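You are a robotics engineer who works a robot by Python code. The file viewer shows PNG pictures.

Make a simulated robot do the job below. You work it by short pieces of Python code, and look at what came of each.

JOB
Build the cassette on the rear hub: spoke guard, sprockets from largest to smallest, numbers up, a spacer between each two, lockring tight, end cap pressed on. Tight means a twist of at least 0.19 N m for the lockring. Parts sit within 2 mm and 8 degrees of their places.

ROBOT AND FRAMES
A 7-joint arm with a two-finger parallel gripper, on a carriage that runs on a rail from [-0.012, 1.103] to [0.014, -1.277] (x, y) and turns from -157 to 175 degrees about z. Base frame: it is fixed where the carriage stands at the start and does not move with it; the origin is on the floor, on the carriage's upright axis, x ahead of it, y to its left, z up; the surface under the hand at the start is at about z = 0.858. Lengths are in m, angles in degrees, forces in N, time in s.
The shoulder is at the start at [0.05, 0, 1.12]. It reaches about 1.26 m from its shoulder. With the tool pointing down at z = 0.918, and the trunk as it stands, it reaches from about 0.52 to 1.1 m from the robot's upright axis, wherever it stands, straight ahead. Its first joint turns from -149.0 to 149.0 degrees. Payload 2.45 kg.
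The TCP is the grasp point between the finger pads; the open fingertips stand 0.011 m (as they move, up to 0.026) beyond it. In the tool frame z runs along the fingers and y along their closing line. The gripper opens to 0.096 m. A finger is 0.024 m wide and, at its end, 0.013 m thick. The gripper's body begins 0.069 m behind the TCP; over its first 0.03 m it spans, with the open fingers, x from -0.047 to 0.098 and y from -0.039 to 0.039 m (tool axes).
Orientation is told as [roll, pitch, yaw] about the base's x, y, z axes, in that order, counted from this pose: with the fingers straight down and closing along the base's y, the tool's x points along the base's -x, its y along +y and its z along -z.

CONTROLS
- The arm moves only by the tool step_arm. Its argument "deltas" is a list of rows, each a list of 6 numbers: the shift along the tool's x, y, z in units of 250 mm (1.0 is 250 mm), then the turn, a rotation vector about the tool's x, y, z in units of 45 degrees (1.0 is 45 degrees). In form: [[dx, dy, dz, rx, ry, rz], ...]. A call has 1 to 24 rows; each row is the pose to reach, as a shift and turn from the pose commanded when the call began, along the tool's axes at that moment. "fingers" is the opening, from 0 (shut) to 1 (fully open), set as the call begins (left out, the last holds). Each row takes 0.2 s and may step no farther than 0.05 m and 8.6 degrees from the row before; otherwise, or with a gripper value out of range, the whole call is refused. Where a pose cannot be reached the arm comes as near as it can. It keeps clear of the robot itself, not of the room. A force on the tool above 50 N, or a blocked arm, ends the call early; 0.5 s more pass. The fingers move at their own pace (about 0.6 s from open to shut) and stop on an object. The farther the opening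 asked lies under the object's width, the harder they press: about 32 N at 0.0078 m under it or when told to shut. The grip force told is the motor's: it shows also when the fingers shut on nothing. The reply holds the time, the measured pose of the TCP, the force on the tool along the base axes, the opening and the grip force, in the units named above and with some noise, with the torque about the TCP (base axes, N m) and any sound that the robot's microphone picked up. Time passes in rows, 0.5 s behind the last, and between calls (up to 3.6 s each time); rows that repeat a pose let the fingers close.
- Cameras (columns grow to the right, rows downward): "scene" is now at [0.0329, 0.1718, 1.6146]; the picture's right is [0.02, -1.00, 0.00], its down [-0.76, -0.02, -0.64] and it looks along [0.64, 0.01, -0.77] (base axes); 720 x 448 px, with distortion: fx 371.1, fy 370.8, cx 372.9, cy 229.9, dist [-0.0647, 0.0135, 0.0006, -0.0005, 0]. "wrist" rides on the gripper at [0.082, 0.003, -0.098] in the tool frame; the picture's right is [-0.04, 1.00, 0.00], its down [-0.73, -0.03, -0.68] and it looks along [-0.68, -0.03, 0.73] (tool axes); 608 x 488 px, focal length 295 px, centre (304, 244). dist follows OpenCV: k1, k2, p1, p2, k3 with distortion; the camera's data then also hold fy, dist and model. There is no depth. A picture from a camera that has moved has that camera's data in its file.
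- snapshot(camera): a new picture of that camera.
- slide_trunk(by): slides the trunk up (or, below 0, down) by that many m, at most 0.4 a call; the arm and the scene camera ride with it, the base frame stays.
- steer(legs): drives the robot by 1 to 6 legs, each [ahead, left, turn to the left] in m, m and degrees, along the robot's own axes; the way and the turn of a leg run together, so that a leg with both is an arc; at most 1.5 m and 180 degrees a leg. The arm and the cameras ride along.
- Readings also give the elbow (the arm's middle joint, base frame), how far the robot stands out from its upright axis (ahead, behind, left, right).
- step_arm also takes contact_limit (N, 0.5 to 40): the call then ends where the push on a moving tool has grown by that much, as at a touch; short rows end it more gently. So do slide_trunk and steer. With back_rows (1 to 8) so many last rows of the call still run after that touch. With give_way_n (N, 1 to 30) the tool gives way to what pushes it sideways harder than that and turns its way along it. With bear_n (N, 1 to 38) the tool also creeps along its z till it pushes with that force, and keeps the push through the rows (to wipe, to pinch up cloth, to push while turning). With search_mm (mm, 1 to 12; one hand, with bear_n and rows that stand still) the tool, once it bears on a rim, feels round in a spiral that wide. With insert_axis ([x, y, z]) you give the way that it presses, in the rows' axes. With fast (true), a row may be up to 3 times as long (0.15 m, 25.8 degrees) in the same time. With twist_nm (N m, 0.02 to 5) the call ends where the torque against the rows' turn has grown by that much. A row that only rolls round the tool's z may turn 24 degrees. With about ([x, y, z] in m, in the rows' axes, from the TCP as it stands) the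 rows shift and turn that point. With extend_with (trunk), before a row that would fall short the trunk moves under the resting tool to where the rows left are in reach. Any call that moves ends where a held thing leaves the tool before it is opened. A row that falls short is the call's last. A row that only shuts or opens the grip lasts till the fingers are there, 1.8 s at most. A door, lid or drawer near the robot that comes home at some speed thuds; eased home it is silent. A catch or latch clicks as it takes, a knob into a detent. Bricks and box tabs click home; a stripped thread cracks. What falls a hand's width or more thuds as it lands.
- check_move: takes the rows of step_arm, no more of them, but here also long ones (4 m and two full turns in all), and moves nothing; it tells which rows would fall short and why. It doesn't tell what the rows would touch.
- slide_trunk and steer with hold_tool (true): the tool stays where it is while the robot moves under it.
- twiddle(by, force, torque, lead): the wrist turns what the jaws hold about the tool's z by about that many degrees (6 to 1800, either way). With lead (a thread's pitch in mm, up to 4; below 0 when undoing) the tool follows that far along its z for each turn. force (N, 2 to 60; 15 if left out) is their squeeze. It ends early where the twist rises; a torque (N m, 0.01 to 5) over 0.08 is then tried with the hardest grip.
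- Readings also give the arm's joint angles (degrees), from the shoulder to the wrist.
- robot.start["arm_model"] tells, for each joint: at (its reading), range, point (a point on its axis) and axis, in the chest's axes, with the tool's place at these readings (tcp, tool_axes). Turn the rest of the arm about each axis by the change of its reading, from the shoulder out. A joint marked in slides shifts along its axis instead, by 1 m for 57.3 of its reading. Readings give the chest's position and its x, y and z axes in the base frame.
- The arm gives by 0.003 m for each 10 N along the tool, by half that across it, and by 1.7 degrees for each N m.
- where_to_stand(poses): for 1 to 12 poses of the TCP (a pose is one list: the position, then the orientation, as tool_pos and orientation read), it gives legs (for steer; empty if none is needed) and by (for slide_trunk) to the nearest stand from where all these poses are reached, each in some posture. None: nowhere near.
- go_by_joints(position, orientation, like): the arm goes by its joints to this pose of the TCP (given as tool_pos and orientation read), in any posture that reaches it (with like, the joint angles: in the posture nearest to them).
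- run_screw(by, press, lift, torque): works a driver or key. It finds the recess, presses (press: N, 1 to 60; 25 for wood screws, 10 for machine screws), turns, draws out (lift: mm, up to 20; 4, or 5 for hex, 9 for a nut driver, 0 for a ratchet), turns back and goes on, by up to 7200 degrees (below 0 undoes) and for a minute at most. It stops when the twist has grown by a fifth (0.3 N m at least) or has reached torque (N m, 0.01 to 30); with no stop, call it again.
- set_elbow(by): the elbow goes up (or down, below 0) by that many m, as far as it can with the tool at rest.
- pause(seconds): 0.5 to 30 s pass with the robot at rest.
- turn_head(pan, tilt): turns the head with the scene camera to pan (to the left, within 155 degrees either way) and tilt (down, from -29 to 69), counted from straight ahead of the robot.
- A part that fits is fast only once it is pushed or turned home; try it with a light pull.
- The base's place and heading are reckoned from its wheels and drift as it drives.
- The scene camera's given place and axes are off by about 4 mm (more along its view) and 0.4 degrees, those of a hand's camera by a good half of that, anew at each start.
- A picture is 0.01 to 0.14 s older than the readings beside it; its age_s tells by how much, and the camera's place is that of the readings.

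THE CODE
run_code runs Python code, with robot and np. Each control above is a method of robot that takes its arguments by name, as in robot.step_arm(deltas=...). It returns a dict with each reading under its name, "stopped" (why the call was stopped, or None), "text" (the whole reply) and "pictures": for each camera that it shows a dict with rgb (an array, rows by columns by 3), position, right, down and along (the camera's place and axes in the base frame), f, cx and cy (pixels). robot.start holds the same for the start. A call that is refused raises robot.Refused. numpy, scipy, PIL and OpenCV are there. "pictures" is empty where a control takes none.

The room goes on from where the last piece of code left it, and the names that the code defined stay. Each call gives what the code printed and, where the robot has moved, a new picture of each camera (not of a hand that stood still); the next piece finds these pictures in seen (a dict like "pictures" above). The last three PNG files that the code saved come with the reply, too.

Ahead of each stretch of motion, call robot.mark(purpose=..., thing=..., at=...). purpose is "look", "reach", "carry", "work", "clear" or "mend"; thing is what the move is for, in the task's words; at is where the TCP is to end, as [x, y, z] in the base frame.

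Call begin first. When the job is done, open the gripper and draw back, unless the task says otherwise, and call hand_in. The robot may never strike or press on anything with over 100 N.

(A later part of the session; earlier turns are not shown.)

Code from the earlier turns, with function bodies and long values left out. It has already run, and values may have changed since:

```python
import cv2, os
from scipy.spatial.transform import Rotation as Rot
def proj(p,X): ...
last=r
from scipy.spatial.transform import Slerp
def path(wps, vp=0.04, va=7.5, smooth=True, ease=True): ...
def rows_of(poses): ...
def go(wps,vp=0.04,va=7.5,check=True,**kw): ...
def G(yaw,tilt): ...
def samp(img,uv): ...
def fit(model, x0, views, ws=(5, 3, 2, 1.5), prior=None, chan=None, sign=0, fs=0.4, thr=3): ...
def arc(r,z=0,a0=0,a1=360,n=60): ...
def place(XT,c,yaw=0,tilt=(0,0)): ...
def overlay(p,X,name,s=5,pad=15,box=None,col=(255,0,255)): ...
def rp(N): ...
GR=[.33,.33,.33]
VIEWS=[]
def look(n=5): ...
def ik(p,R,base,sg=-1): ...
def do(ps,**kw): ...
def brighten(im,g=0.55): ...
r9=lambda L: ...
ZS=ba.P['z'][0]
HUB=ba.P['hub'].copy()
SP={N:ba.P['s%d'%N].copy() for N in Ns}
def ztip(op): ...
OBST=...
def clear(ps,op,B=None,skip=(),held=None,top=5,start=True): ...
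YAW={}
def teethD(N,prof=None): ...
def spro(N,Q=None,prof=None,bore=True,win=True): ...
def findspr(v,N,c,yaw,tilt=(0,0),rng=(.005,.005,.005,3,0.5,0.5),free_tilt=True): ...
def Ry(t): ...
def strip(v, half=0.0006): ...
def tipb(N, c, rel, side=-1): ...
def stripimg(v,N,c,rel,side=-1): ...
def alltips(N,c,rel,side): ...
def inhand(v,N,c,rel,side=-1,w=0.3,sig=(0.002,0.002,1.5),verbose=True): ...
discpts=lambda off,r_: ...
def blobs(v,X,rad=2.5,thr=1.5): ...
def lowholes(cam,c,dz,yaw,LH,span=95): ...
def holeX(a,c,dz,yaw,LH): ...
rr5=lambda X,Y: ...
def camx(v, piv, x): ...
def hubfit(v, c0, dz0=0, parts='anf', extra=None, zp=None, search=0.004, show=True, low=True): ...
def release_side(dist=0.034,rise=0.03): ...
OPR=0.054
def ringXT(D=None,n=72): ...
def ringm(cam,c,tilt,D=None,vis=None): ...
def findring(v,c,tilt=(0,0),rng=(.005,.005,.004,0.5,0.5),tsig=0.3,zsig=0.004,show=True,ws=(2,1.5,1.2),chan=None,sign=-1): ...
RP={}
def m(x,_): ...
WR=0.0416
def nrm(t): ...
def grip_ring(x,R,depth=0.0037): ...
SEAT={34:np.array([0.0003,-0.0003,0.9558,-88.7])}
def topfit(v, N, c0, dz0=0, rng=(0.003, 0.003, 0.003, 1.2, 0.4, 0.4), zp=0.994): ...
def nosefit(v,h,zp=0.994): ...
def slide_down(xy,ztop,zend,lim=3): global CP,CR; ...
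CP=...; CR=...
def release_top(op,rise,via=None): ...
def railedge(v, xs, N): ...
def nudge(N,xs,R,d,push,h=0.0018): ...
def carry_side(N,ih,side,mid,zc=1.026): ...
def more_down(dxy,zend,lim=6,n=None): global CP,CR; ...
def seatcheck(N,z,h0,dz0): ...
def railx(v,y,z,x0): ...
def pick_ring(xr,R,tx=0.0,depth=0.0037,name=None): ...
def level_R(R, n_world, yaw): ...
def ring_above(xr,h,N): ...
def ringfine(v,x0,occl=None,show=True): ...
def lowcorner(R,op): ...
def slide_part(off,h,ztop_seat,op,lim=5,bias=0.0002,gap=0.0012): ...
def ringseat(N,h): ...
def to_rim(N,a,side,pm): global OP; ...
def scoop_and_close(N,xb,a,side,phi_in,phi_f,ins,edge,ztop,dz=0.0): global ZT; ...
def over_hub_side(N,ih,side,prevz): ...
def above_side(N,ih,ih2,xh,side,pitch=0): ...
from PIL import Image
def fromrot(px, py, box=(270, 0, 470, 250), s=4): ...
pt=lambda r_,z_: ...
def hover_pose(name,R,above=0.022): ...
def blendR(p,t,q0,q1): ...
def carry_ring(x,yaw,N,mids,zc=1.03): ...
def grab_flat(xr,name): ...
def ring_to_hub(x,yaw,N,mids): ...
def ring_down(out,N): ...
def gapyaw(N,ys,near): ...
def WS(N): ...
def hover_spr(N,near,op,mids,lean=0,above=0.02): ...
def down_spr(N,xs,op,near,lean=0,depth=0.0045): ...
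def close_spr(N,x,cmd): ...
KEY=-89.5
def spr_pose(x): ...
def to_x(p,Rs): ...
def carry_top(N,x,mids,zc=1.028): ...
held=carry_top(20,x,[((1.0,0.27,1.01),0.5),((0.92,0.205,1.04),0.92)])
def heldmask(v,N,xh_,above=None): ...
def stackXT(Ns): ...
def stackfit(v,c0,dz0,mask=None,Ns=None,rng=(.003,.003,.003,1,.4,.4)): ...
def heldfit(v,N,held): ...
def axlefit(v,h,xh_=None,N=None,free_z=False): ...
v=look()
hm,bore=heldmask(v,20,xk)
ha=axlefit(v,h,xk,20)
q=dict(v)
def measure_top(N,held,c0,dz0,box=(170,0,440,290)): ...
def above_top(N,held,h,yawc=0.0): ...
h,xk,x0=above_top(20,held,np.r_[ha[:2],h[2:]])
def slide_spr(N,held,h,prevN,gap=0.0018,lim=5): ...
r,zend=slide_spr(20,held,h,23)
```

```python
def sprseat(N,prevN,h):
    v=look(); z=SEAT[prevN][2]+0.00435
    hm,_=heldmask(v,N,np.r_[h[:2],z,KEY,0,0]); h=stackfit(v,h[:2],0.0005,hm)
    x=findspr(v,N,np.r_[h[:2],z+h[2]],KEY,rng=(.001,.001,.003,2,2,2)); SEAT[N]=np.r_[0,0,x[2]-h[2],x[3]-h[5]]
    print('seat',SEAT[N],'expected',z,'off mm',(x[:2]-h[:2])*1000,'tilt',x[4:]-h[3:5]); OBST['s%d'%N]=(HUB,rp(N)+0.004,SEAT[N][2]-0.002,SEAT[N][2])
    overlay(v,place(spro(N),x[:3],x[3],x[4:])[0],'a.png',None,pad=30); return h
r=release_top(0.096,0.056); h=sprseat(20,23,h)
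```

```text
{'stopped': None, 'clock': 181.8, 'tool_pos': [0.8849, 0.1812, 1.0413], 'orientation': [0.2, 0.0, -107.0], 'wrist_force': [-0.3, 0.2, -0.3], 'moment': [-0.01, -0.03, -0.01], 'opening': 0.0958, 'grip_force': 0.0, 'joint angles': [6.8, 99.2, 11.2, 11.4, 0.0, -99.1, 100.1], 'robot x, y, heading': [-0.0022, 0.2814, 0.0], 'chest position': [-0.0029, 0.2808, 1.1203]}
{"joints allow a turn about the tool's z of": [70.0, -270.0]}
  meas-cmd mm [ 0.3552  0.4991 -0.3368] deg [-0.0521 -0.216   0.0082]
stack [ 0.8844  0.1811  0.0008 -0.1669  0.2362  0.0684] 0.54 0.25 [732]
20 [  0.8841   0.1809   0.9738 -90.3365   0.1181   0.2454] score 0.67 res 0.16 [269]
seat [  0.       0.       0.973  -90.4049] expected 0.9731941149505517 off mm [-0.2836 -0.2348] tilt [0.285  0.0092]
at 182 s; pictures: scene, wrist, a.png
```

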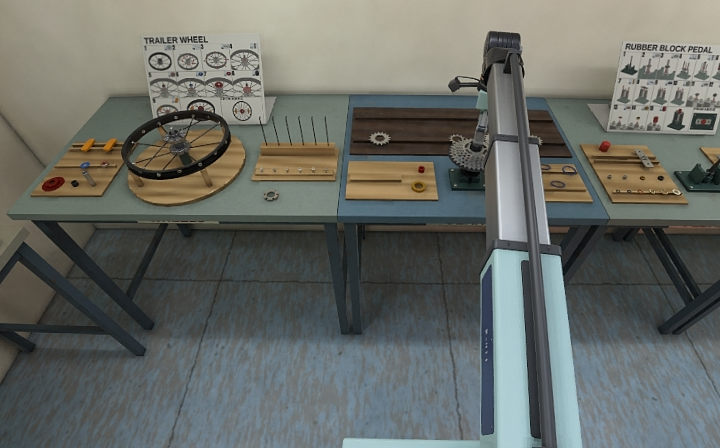

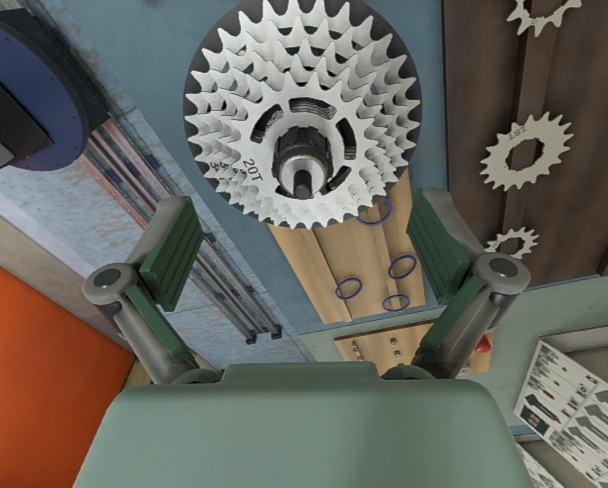

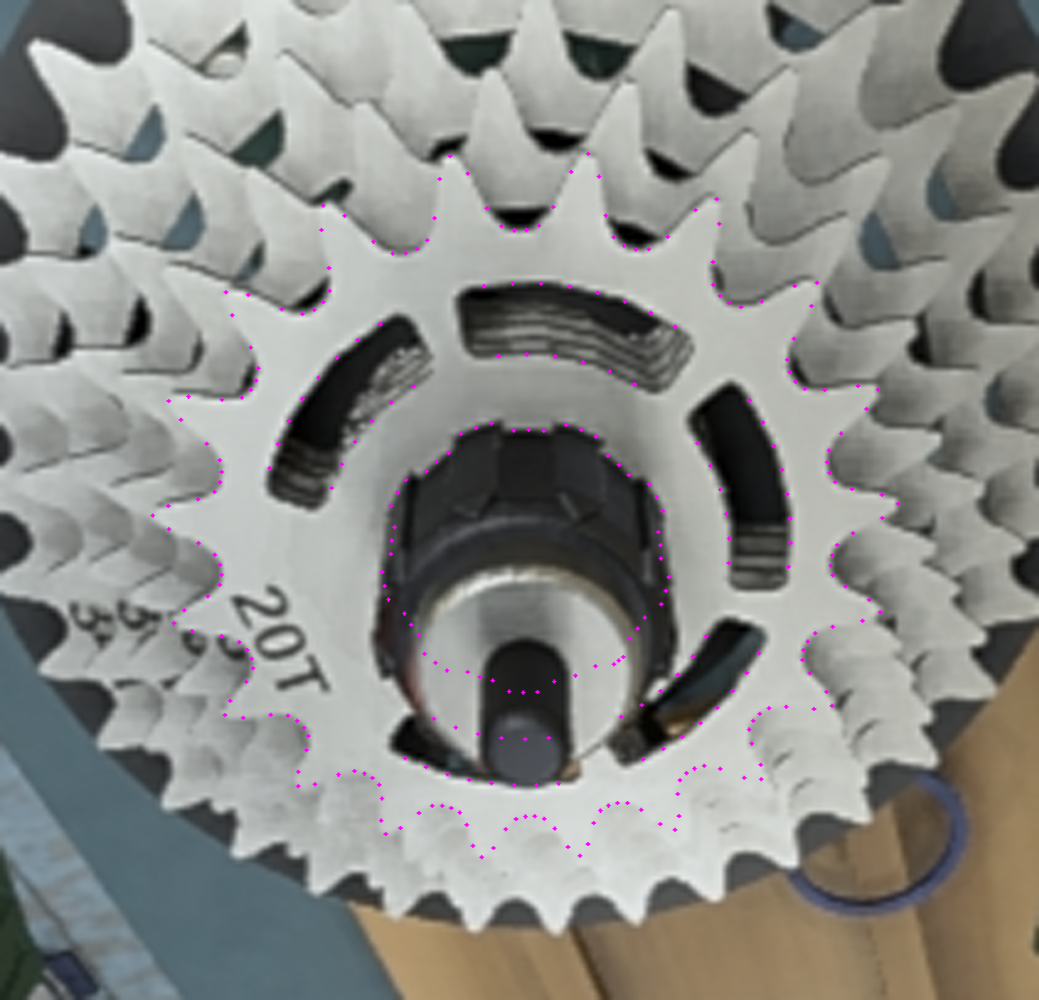

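```python
def to_ring(name,R,mids,ph=None,op=OPR):
    ph=hover_pose(name,R) if ph is None else ph; sl=Slerp([0,1],Rot.from_matrix([CR,R]))
    ps=path([(m_,sl(t).as_matrix()) for m_,t in mids]+[(ph,R)],0.04,7.5); cl=clear(ps,op,top=5); print(len(ps),cl)
    if cl[0][1]<8: return None
    robot.mark(purpose='reach',thing='spacer',at=list(map(float,ph)))
    r=do(ps,fingers=op/0.096)
    v=look(); fl=abs(RP[name][4])<3
    xr=findring(v,RP[name][:3]) if fl else findring(v,RP[name][:3],RP[name][3:5],rng=(.004,.004,.003,3,4),tsig=5)
    overlay(v,ringm(v,xr[:3],xr[3:5])[0],'a.png',None,pad=60); return xr
xr=to_ring('A1',G(-122,0),[((0.895,0.125,1.05),0.3),((0.92,0.052,1.0),0.85)])
```

```text
7 [(('finger', 'axle'), np.float64(16.4), 1), (('finger', 'hub'), np.float64(20.3), 0), (('finger', 'A1'), np.float64(20.6), 7), (('finger', 'railA'), np.float64(24.0), 7), (('finger', 'guard'), np.float64(25.2), 4.7)]
{'stopped': None, 'clock': 183.8, 'tool_pos': [0.9211, 0.0454, 0.9149], 'orientation': [0.2, 0.2, -121.8], 'wrist_force': [-0.4, -0.6, 0.2], 'moment': [-0.03, 0.0, 0.01], 'opening': 0.0537, 'grip_force': 0.0, 'joint angles': [15.1, 90.7, 12.6, 12.8, 0.2, -90.5, 106.7], 'robot x, y, heading': [-0.0022, 0.2814, 0.0], 'chest position': [-0.0029, 0.2809, 1.1203]}
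{"joints allow a turn about the tool's z of": [60.0, -280.0]}
  meas-cmd mm [ 0.1812  1.5997 -0.2141] deg [ 0.0641 -0.2755  0.1997]
ring [ 0.9215  0.0422  0.87   -0.0994  0.0476] 0.12 [144]
at 184 s; pictures: scene, wrist, a.png
```

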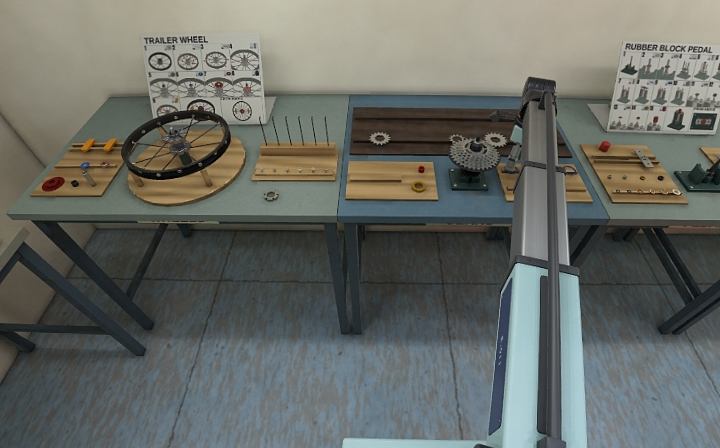

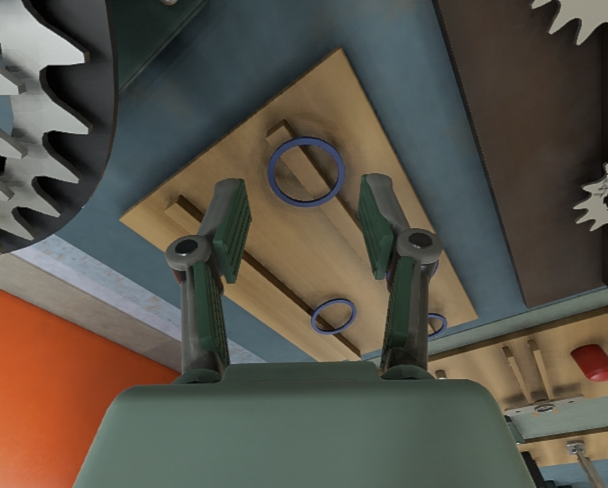

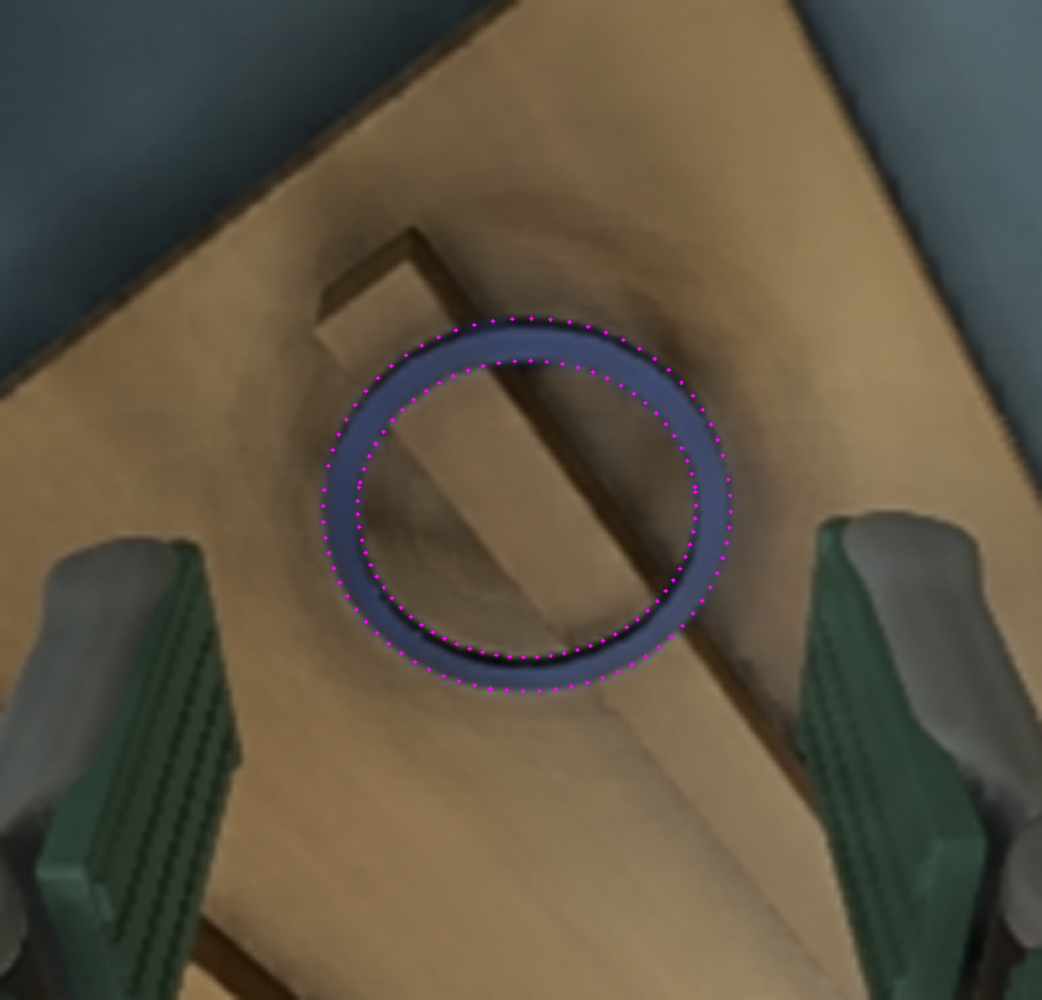

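```python
x=grab_flat(xr,'A1')
```

```text
[(('finger', 'boards'), np.float64(7.2), 5), (('finger', 'railA'), np.float64(8.1), 5), (('finger', 'table'), np.float64(15.0), 5)]
{'stopped': None, 'clock': 185.4, 'tool_pos': [0.9219, 0.0447, 0.8895], 'orientation': [0.3, 0.3, -121.8], 'wrist_force': [-0.2, 0.7, 0.6], 'moment': [0.02, -0.02, 0.01], 'opening': 0.0537, 'grip_force': 0.1, 'joint angles': [15.2, 89.1, 12.7, 12.9, 0.2, -88.8, 106.5], 'robot x, y, heading': [-0.0022, 0.2814, 0.0], 'chest position': [-0.0029, 0.2809, 1.1203]}
{"joints allow a turn about the tool's z of": [60.0, -270.0]}
  meas-cmd mm [ 0.3837  2.4606 -0.7864] deg [ 0.0962 -0.4132  0.1992]
{'stopped': None, 'clock': 186.0, 'tool_pos': [0.9219, 0.0448, 0.8891], 'orientation': [0.3, 0.3, -121.8], 'wrist_force': [0.4, -1.1, 0.1], 'moment': [0.01, 0.01, 0.0], 'opening': 0.0407, 'grip_force': 11.3, 'joint angles': [15.2, 89.1, 12.7, 12.9, 0.2, -88.8, 106.5], 'robot x, y, heading': [-0.0022, 0.2814, 0.0], 'chest position': [-0.0028, 0.2808, 1.1203]}
{'mean force': [0.19, 0.16, 0.02], "joints allow a turn about the tool's z of": [60.0, -270.0]}
  meas-cmd mm [ 0.3837  2.5606 -1.1864] deg [ 0.0962 -0.4132  0.1992]
ring [ 0.9218  0.0426  0.8706 -0.2641  0.0995] 0.09 [121]
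tool [0.0005 0.     0.0197]
at 186 s; pictures: scene, wrist, a.png
```

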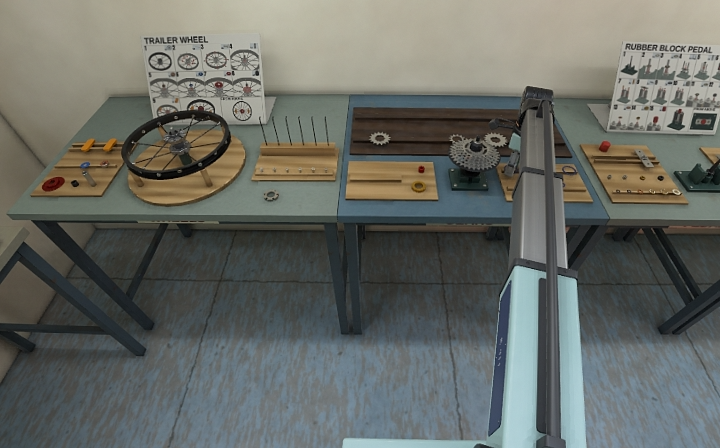

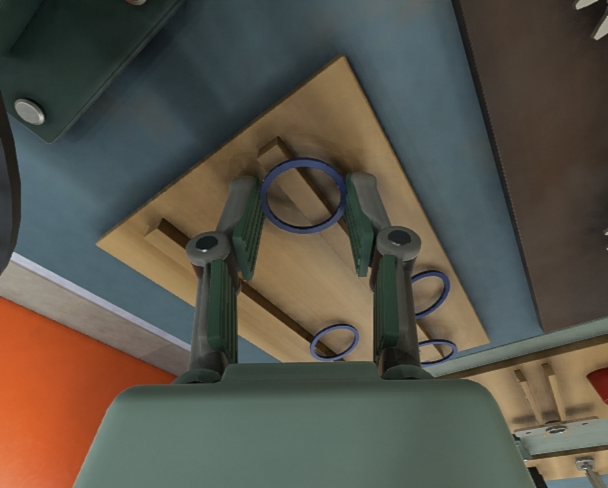

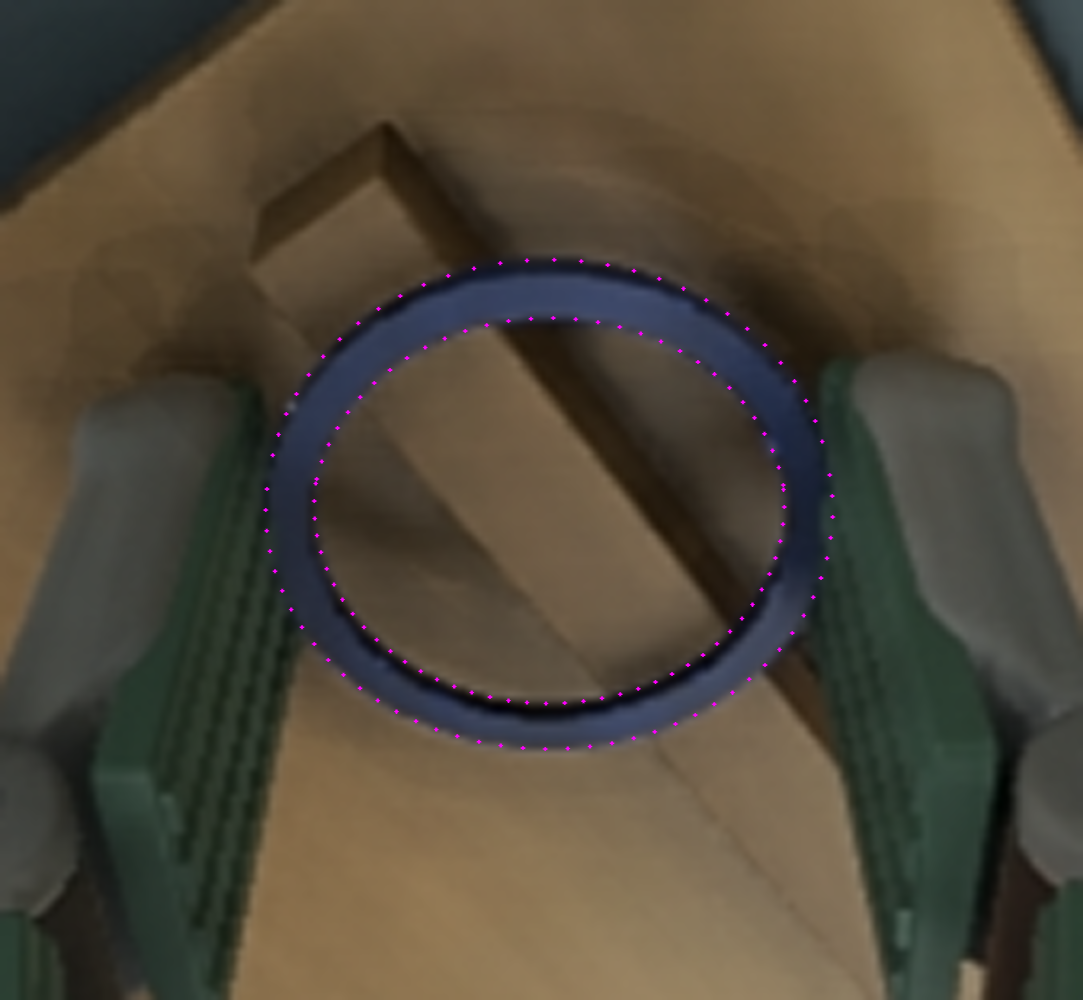

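```python
out=ring_to_hub(x,-124,20,[((0.917,0.062,1.0),0.5),((0.895,0.14,1.043),0.95)])
```

```text
8 [(('finger', 'axle'), np.float64(15.5), 5.3), (('finger', 'hub'), np.float64(25.1), 6), (('finger', 'guard'), np.float64(28.1), 1), (('finger', 's34'), np.float64(28.1), 1.3)]
{'stopped': None, 'clock': 188.3, 'tool_pos': [0.8861, 0.1806, 1.0478], 'orientation': [0.0, 0.5, -123.9], 'wrist_force': [-0.4, 0.0, -0.7], 'moment': [0.04, -0.01, -0.02], 'opening': 0.0407, 'grip_force': 12.2, 'joint angles': [6.9, 99.7, 11.3, 11.5, 0.5, -99.5, 117.1], 'robot x, y, heading': [-0.0022, 0.2813, 0.0], 'chest position': [-0.0029, 0.2808, 1.1203]}
{"joints allow a turn about the tool's z of": [50.0, -290.0]}
  meas-cmd mm [ 0.4087 -0.7483 -1.9308] deg [ 0.1542 -0.1708  0.0998]
ring [ 0.8863  0.1824  1.031   0.7048 -0.4381] 0.14 [115]
fine [ 0.8861  0.1821  1.0307  0.453  -0.3482 -0.0001  0.0003] 0.12 [121] tool [ 0.0008 -0.0001  0.0192]
20 [  0.8841   0.1814   0.9738 -90.4083  -0.0164   0.2251] score 0.6 res 0.13 [247]
hub [ 0.8842  0.1814  0.0008 -0.0164  0.2251 -0.0034]
at 188 s; pictures: scene, wrist, a.png
```

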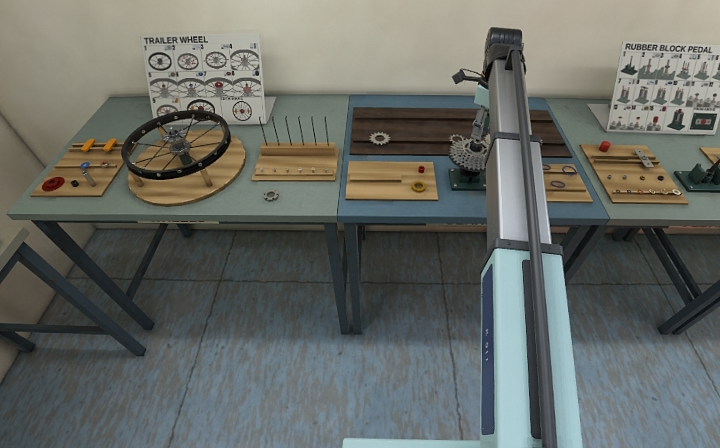

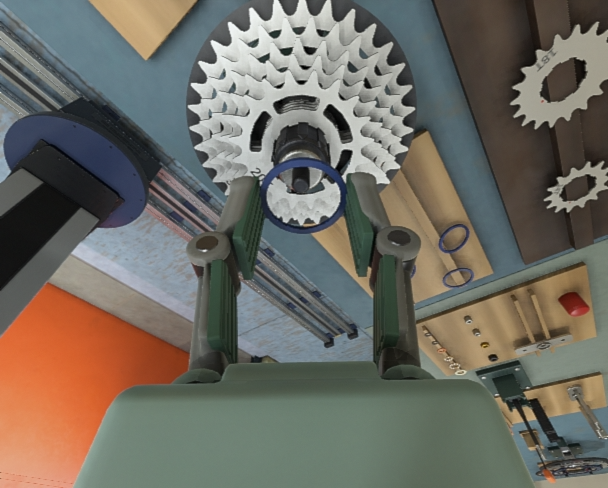

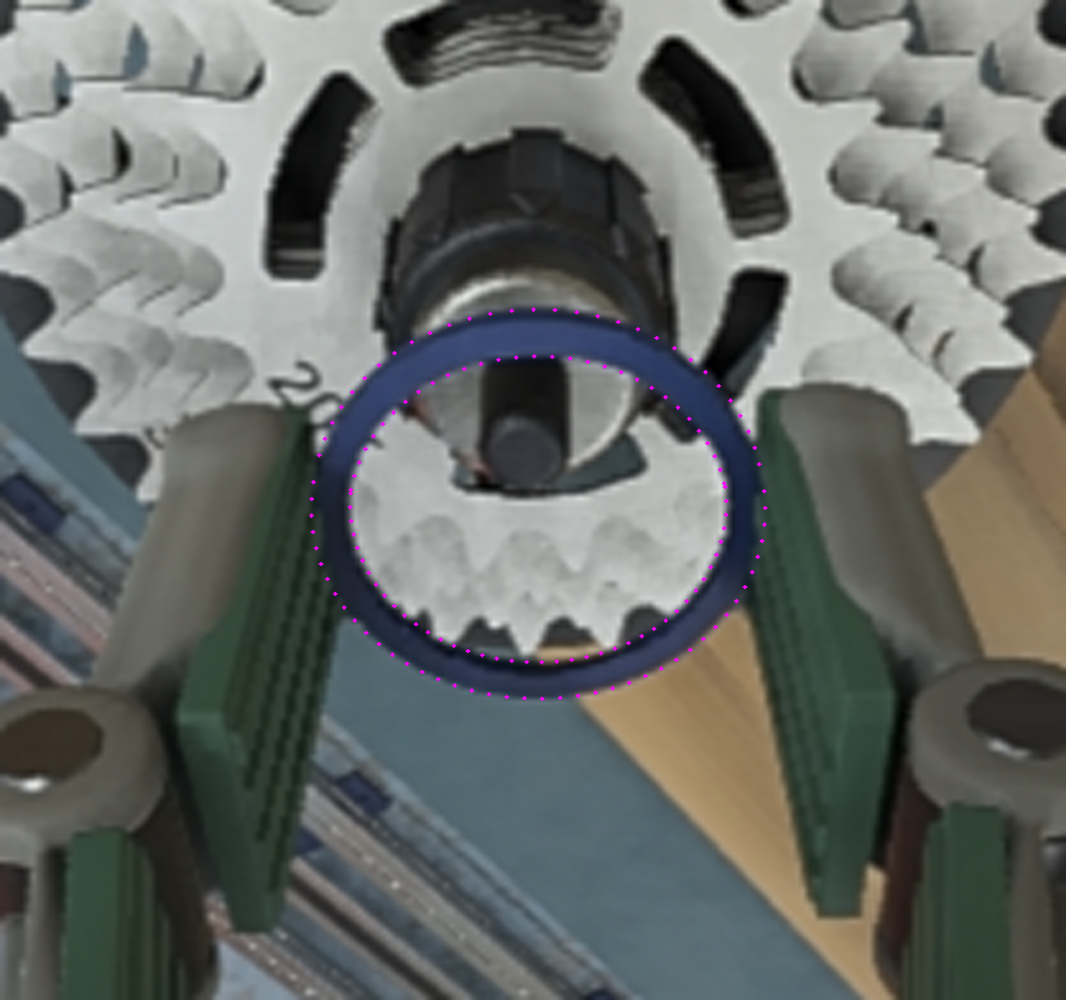

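```python
def ringmask(v,c):
    m=np.zeros(v['mask'].shape,np.uint8); cv2.fillConvexPoly(m,cv2.convexHull(proj(v,arc(0.022,0)[0]+c).round().astype(np.int32)),1); return m>0
def ring_down(xr,offh,N,c0):
    n_=nrm(xr[3:5]); ax=np.cross(n_,[0,0,1]); R=Rot.from_rotvec(ax*(0.8 if np.linalg.norm(ax)>0.015 else 0)).as_matrix()@CR
    r=go([(np.r_[c0,0.992+0.0050]-R@offh,R)],vp=0.012)
    v=look(); c=CP+CR@offh; h=stackfit(v,c0,0,ringmask(v,c)); ha=axlefit(v,h); h[:2]=h[:2]*0.3+ha[:2]*0.7
    Image.fromarray(brighten(overlay(v,np.vstack([v['_nose'],ringm(v,c,(0,0))[0]]),None,None,pad=25),0.7)).save('a.png')
    d=h[:2]-c[:2]; print('d mm',d*1000)
    if np.linalg.norm(d)>0.0035: return h,None
    r,zend=slide_part(offh,h,SEAT[N][2],WR,bias=0.0,gap=0.0016); print(CP,zend)
    return h,r
xr,h,offh=out; offh=(offh+np.array([0.0005,0,0.0197]))/2
h,r=ring_down(xr,offh,20,np.array([0.8845,0.181]))
```

```text
{'stopped': None, 'clock': 189.6, 'tool_pos': [0.8854, 0.1816, 1.0165], 'orientation': [0.0, 0.5, -123.9], 'wrist_force': [-0.3, 0.1, -0.2], 'moment': [0.0, 0.0, -0.01], 'opening': 0.0407, 'grip_force': 12.7, 'joint angles': [6.9, 97.6, 11.1, 11.3, 0.5, -97.4, 117.0], 'robot x, y, heading': [-0.0022, 0.2814, 0.0], 'chest position': [-0.0028, 0.2809, 1.1203]}
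{"joints allow a turn about the tool's z of": [50.0, -290.0]}
  meas-cmd mm [1.2813 1.247  0.1329] deg [ 0.1542 -0.1708  0.0998]
stack [ 0.8836  0.1807 -0.0003 -0.2718  0.1304 -0.0178] 0.49 0.27 [771]
axle [ 0.8833  0.1807 -0.0003] 0.16 [52]
d mm [-1.1202 -0.2848]
{'stopped': "stopped in row 6: the force on the tool changed by as much as was asked; the commanded pose now lies on the row's line, as far along as the tool got", 'clock': 191.8, 'tool_pos': [0.8853, 0.1807, 0.9989], 'orientation': [0.0, 0.5, -123.9], 'wrist_force': [1.2, 0.9, 1.5], 'moment': [0.01, -0.03, 0.01], 'opening': 0.0403, 'grip_force': 11.6, 'joint angles': [6.9, 96.5, 11.0, 11.2, 0.5, -96.3, 117.0], 'robot x, y, heading': [-0.0022, 0.2813, 0.0], 'chest position': [-0.0029, 0.2809, 1.1203]}
{"joints allow a turn about the tool's z of": [50.0, -290.0], 'stopped in row 6': "the force on the tool changed by as much as was asked; the commanded pose now lies on the row's line, as far along as the tool got"}
  meas-cmd mm [ 2.3015  0.6318 -0.3356] deg [ 0.1542 -0.1708  0.0998]
[0.883  0.1801 0.9989] 0.999235584855662
at 192 s; pictures: scene, wrist, a.png
```

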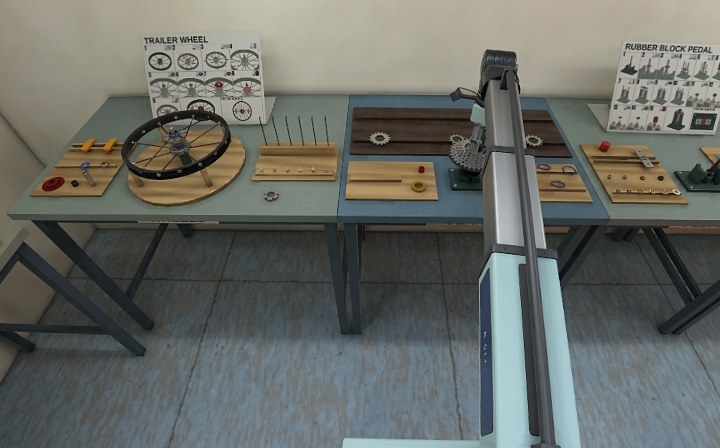

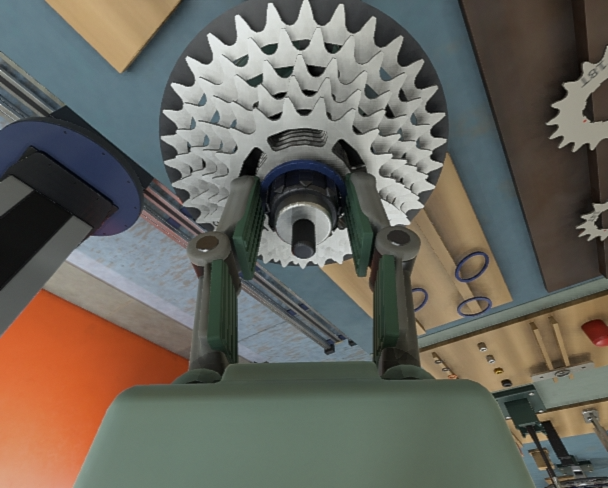

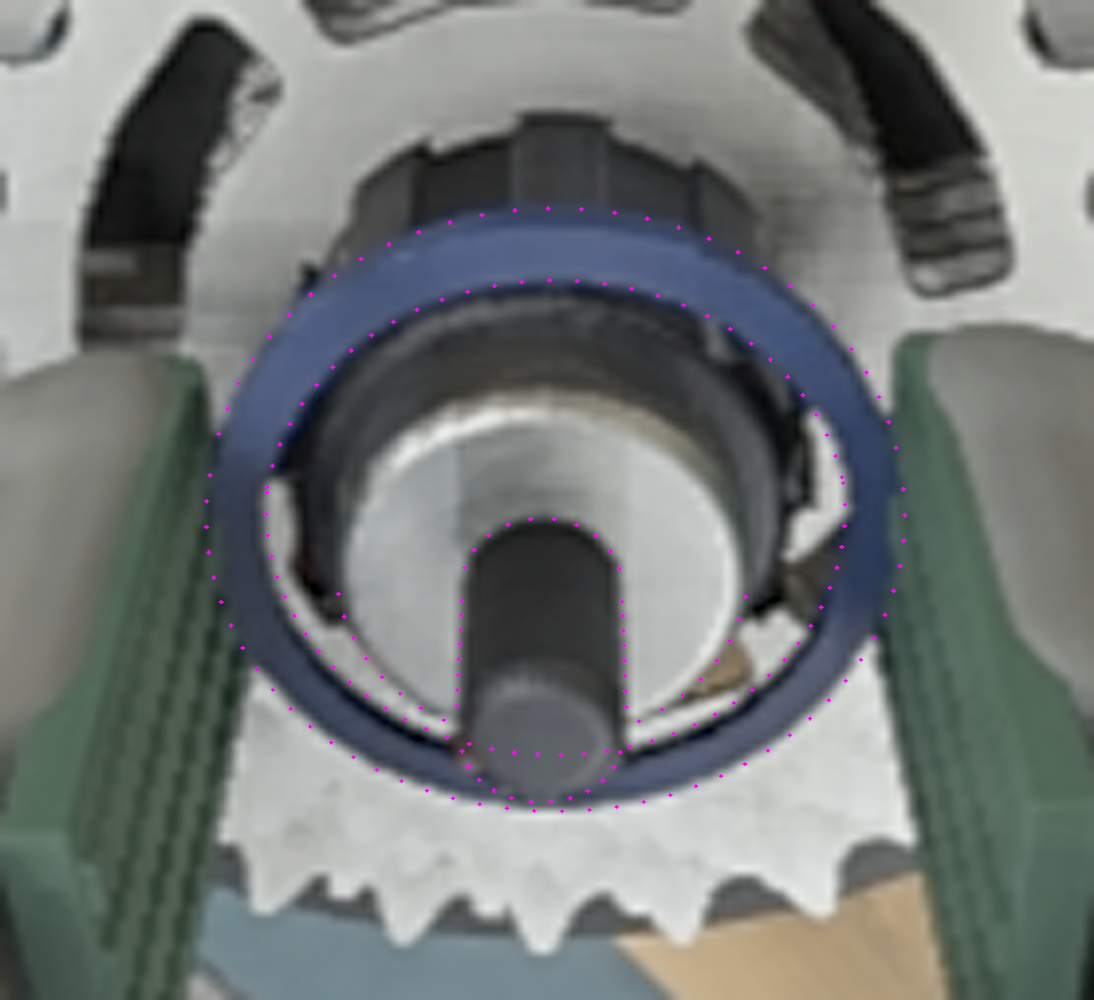

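```python
r=release_top(0.052,0.058); h=ringseat(20,h)
```

```text
{'stopped': None, 'clock': 193.6, 'tool_pos': [0.8842, 0.1817, 1.0567], 'orientation': [0.0, 0.5, -123.9], 'wrist_force': [-0.4, -0.3, -0.6], 'moment': [-0.01, 0.0, -0.01], 'opening': 0.0518, 'grip_force': 0.1, 'joint angles': [6.9, 100.3, 11.3, 11.4, 0.5, -100.1, 117.0], 'robot x, y, heading': [-0.0022, 0.2814, 0.0], 'chest position': [-0.0028, 0.2809, 1.1203]}
{"joints allow a turn about the tool's z of": [50.0, -290.0]}
  meas-cmd mm [ 1.2015  1.6318 -0.2   ] deg [ 0.1542 -0.1708  0.0998]
20 [  0.884    0.1799   0.9733 -90.4219   0.0053   0.2945] score 0.64 res 0.17 [274]
hub [ 0.8841  0.1799  0.0003  0.0053  0.2945 -0.017 ]
at 194 s; pictures: scene, wrist, a.png
```

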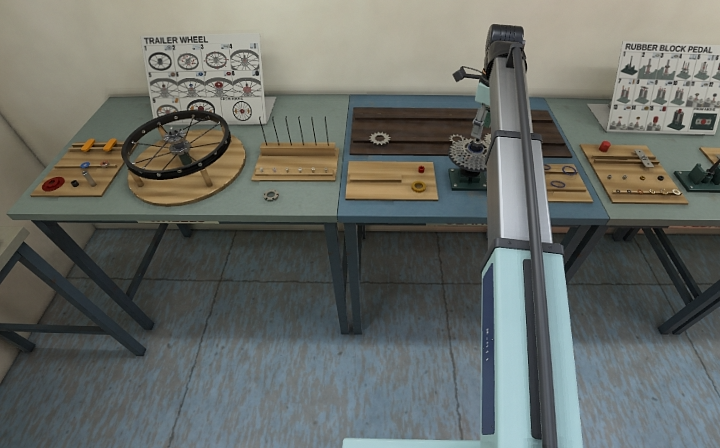

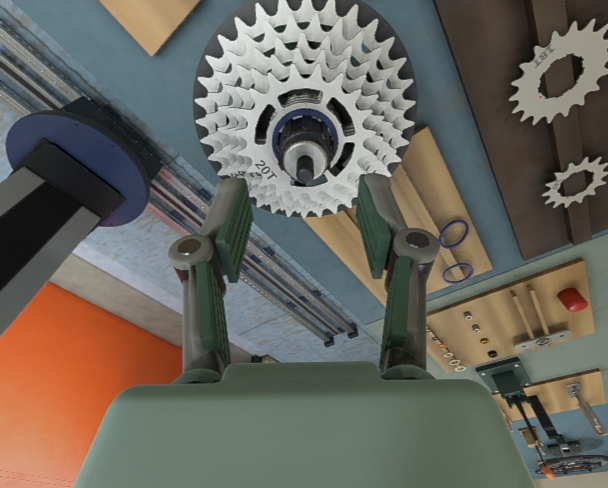

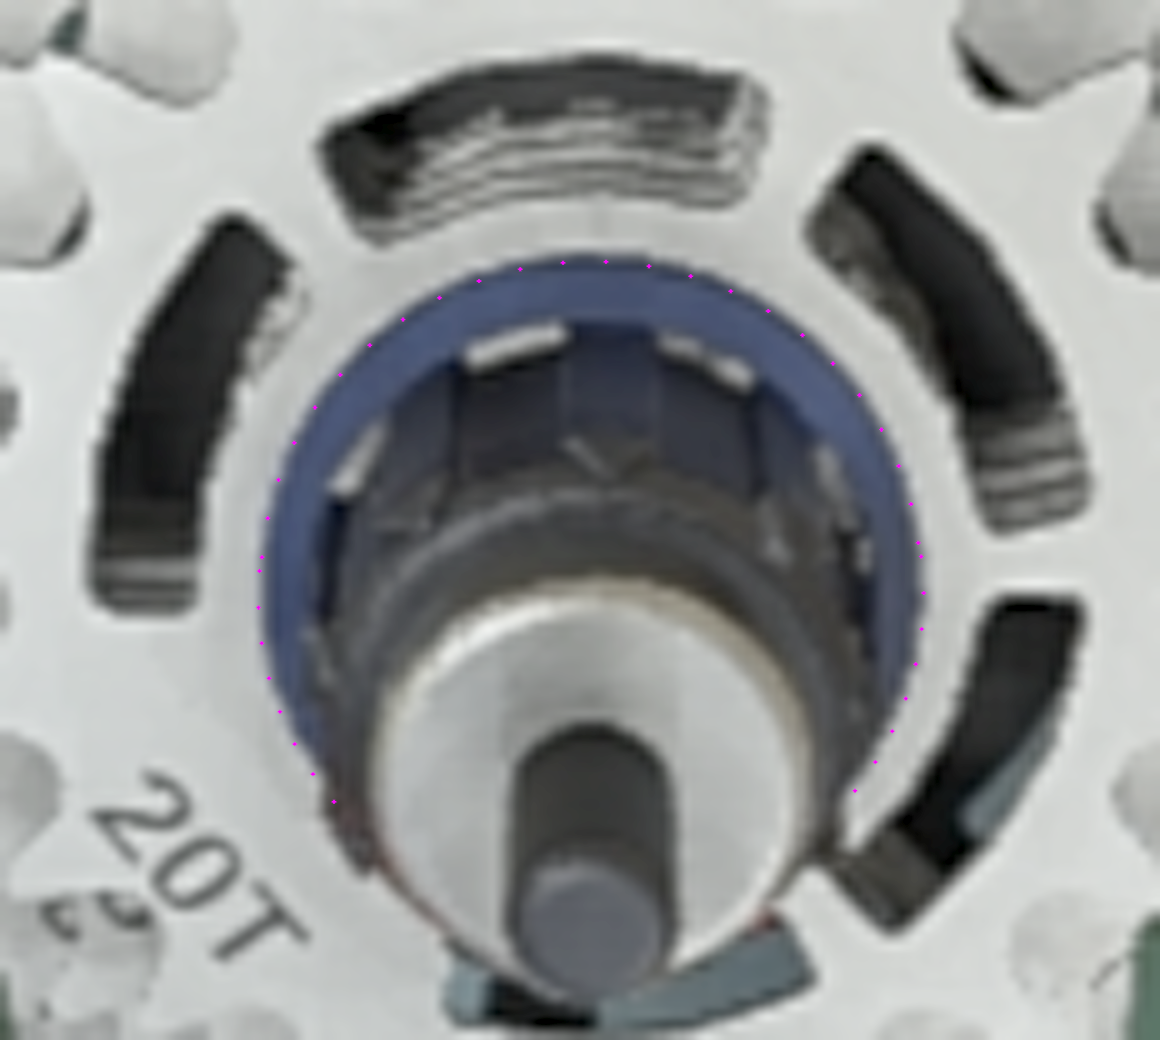

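```python
yaw=gapyaw(18,YAW[18],-129); print(yaw,WS(18))
for lean in (0,2,4,6):
    R=G(yaw,lean); gp=np.r_[SP[18][:2],ZS-0.0009]-R@np.array([0,0,ztip(WS(18))-0.0045])
    print(lean,ik(gp,R,last['chest position']).round(4),robot.check_move(deltas=rows_of([(gp+[0.003,0,0.03],R),(gp+[0.003,0,0],R)]))['text'][:100])
xs=hover_spr(18,-129,0.092,[((0.95,0.14,1.055),0.3),((1.055,0.075,0.97),0.85)],lean=4)
```

```text
-129.3461773457985 0.07934731092431281
0 [ 11.8915  88.8677   1.048    0.     -88.8677 117.4622] every row is in reach
2 [ 12.2812  88.856    1.0444   1.7821 -87.9467 117.0228] every row is in reach
4 [ 12.6732  88.829    1.0408   3.5785 -87.0368 116.5515] every row is in reach
6 [ 13.0669  88.7864   1.0372   5.3902 -86.1392 116.0481] every row is in reach
-129.3461773457985 9 [(('finger', 18), np.float64(20.5), 9), (('finger', 'axle'), np.float64(24.9), 2.3), (('finger', 'nearrail'), np.float64(26.6), 9), (('finger', 'boards'), np.float64(30.6), 9)]
{'stopped': None, 'clock': 196.0, 'tool_pos': [1.0744, 0.0649, 0.9057], 'orientation': [0.1, 4.3, -129.4], 'wrist_force': [0.5, 1.1, 0.2], 'moment': [-0.01, -0.01, 0.02], 'opening': 0.0915, 'grip_force': 0.0, 'joint angles': [12.6, 90.1, 16.6, 16.8, 3.7, -88.0, 116.6], 'robot x, y, heading': [-0.0022, 0.2814, 0.0], 'chest position': [-0.0028, 0.2809, 1.1203]}
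{"joints allow a turn about the tool's z of": [50.0, -280.0]}
  meas-cmd mm [2.4089 0.5806 2.2179] deg [ 0.1686 -0.2674 -0.0611]
18 [   1.0698    0.0625    0.8685 -159.3218   -0.0891    0.1994] score 0.99 res 0.21 [216]
at 196 s; pictures: scene, wrist, a.png
```

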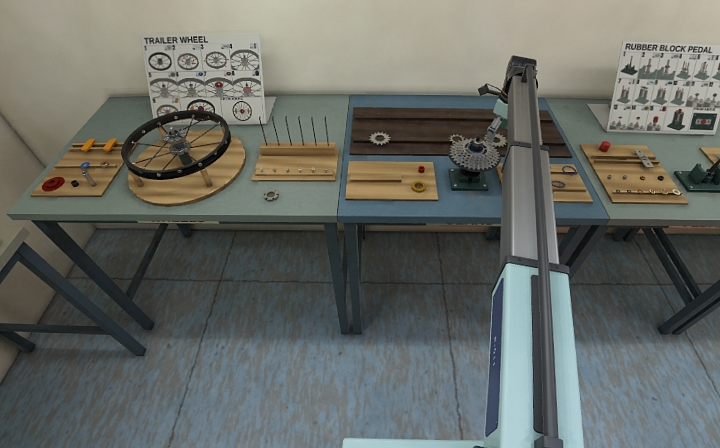

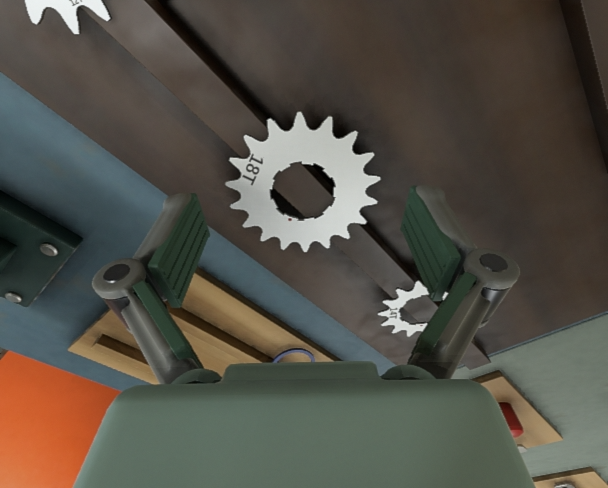

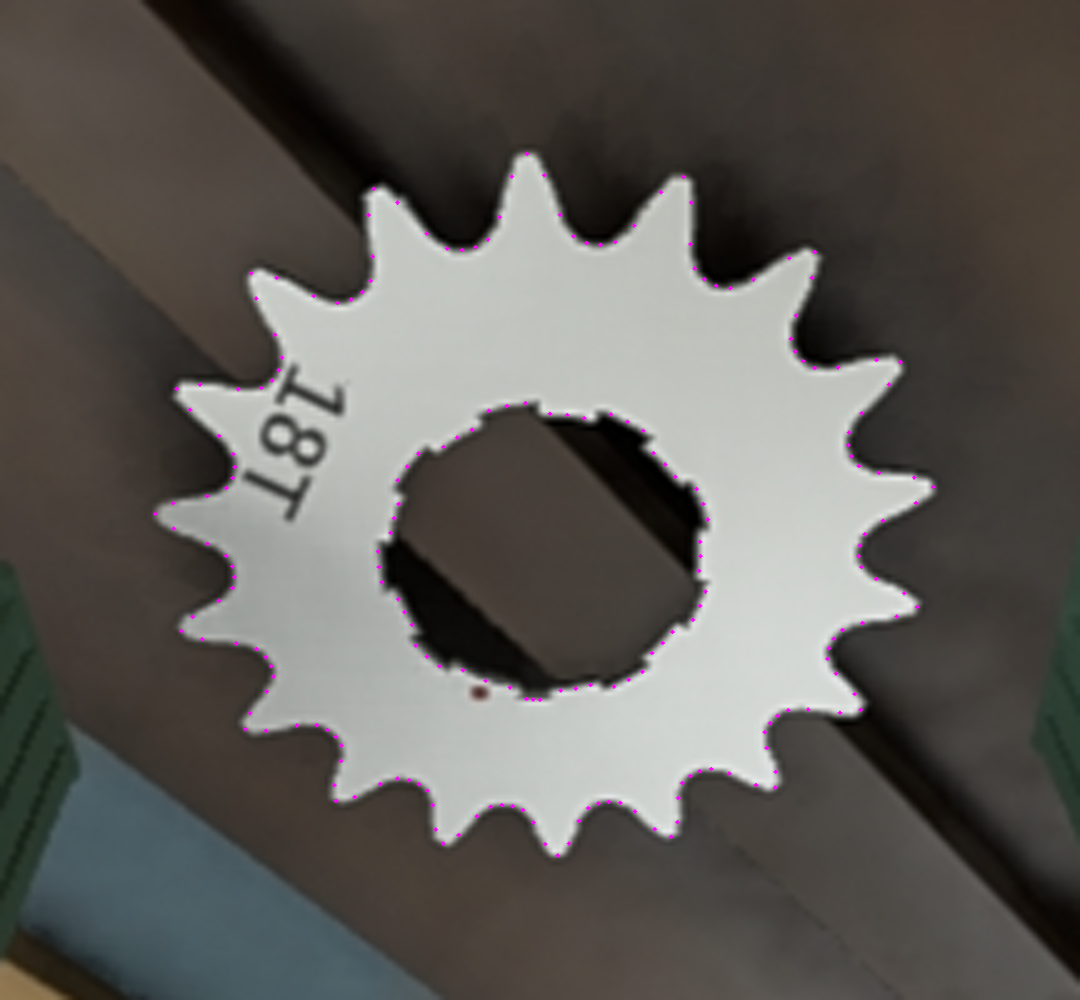

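```python
def dotangle(v,x):
    a=np.arange(0,360,1.0); best=None
    for r_ in np.arange(0.0175,0.022,0.0005):
        X=place((np.c_[np.cos(np.radians(a)),np.sin(np.radians(a)),0*a]*r_,np.zeros((360,3))),x[:3],x[3],x[4:6])[0]
        c=samp(v['rgb'].astype(float),proj(v,X)); s_=c[:,0]-(c[:,1]+c[:,2])/2; i=s_.argmax()
        if best is None or s_[i]>best[0]: best=(round(s_[i],1),a[i],round(r_,4))
    return best
print(dotangle(VIEWS[-1],xs))
v20=[w for w in VIEWS if abs(w['CP'][0]-1.0685)<0.001 and w['CP'][2]<0.88][0]; print(dotangle(v20,np.array([1.0685,0.3229,0.8703,-34.34,0.05,0.16])))
x,t=down_spr(18,xs+[0,0,0.001,0,0,0],0.092,-129,lean=3)
if abs(t[0])<0.002 and abs(t[1])<0.002 and 0.003<ztip(WS(18))-t[2]<0.008: x=close_spr(18,x,WS(18)-0.0066)
```

```text
(np.float64(30.2), np.float64(4.0), np.float64(0.018))
(np.float64(64.2), np.float64(4.0), np.float64(0.018))
[(('finger', 'boards'), np.float64(8.6), 5), (('finger', 'nearrail'), np.float64(16.2), 5), (('finger', 'table'), np.float64(16.4), 5)]
{'stopped': None, 'clock': 197.5, 'tool_pos': [1.0709, 0.0629, 0.8836], 'orientation': [-0.2, 3.3, -129.3], 'wrist_force': [0.1, 0.6, -0.3], 'moment': [0.0, 0.0, 0.03], 'opening': 0.0915, 'grip_force': 0.0, 'joint angles': [12.6, 88.9, 16.6, 16.8, 3.0, -87.4, 116.6], 'robot x, y, heading': [-0.0022, 0.2814, 0.0], 'chest position': [-0.0028, 0.2809, 1.1203]}
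{"joints allow a turn about the tool's z of": [50.0, -280.0]}
  meas-cmd mm [1.5481 0.9635 2.2359] deg [ 0.3586 -0.0355  0.0327]
18 [   1.0699    0.0628    0.8687 -159.2996   -0.2513    0.0518] score 0.99 res 0.23 [216]
mid in tool [ 0.0003 -0.0001  0.0136] depth mm 3.6225735839231517
{'stopped': None, 'clock': 198.1, 'tool_pos': [1.0708, 0.0628, 0.8839], 'orientation': [-0.2, 3.3, -129.3], 'wrist_force': [0.3, 0.5, 1.7], 'moment': [-0.03, -0.01, 0.03], 'opening': 0.0772, 'grip_force': 10.9, 'joint angles': [12.6, 88.9, 16.6, 16.8, 3.0, -87.4, 116.6], 'robot x, y, heading': [-0.0022, 0.2814, 0.0], 'chest position': [-0.0029, 0.2809, 1.1203]}
{'mean force': [-0.04, -0.17, 0.59], "joints allow a turn about the tool's z of": [50.0, -280.0]}
  meas-cmd mm [1.4481 0.8635 2.5359] deg [ 0.3586 -0.0355  0.0327]
18 [   1.0701    0.0628    0.8692 -158.7713   -0.2349   -0.0208] score 0.93 res 0.2 [204]
top in tool [ 0.0005 -0.      0.0122] depth mm 4.811043585520046
at 198 s; pictures: scene, wrist, a.png
```

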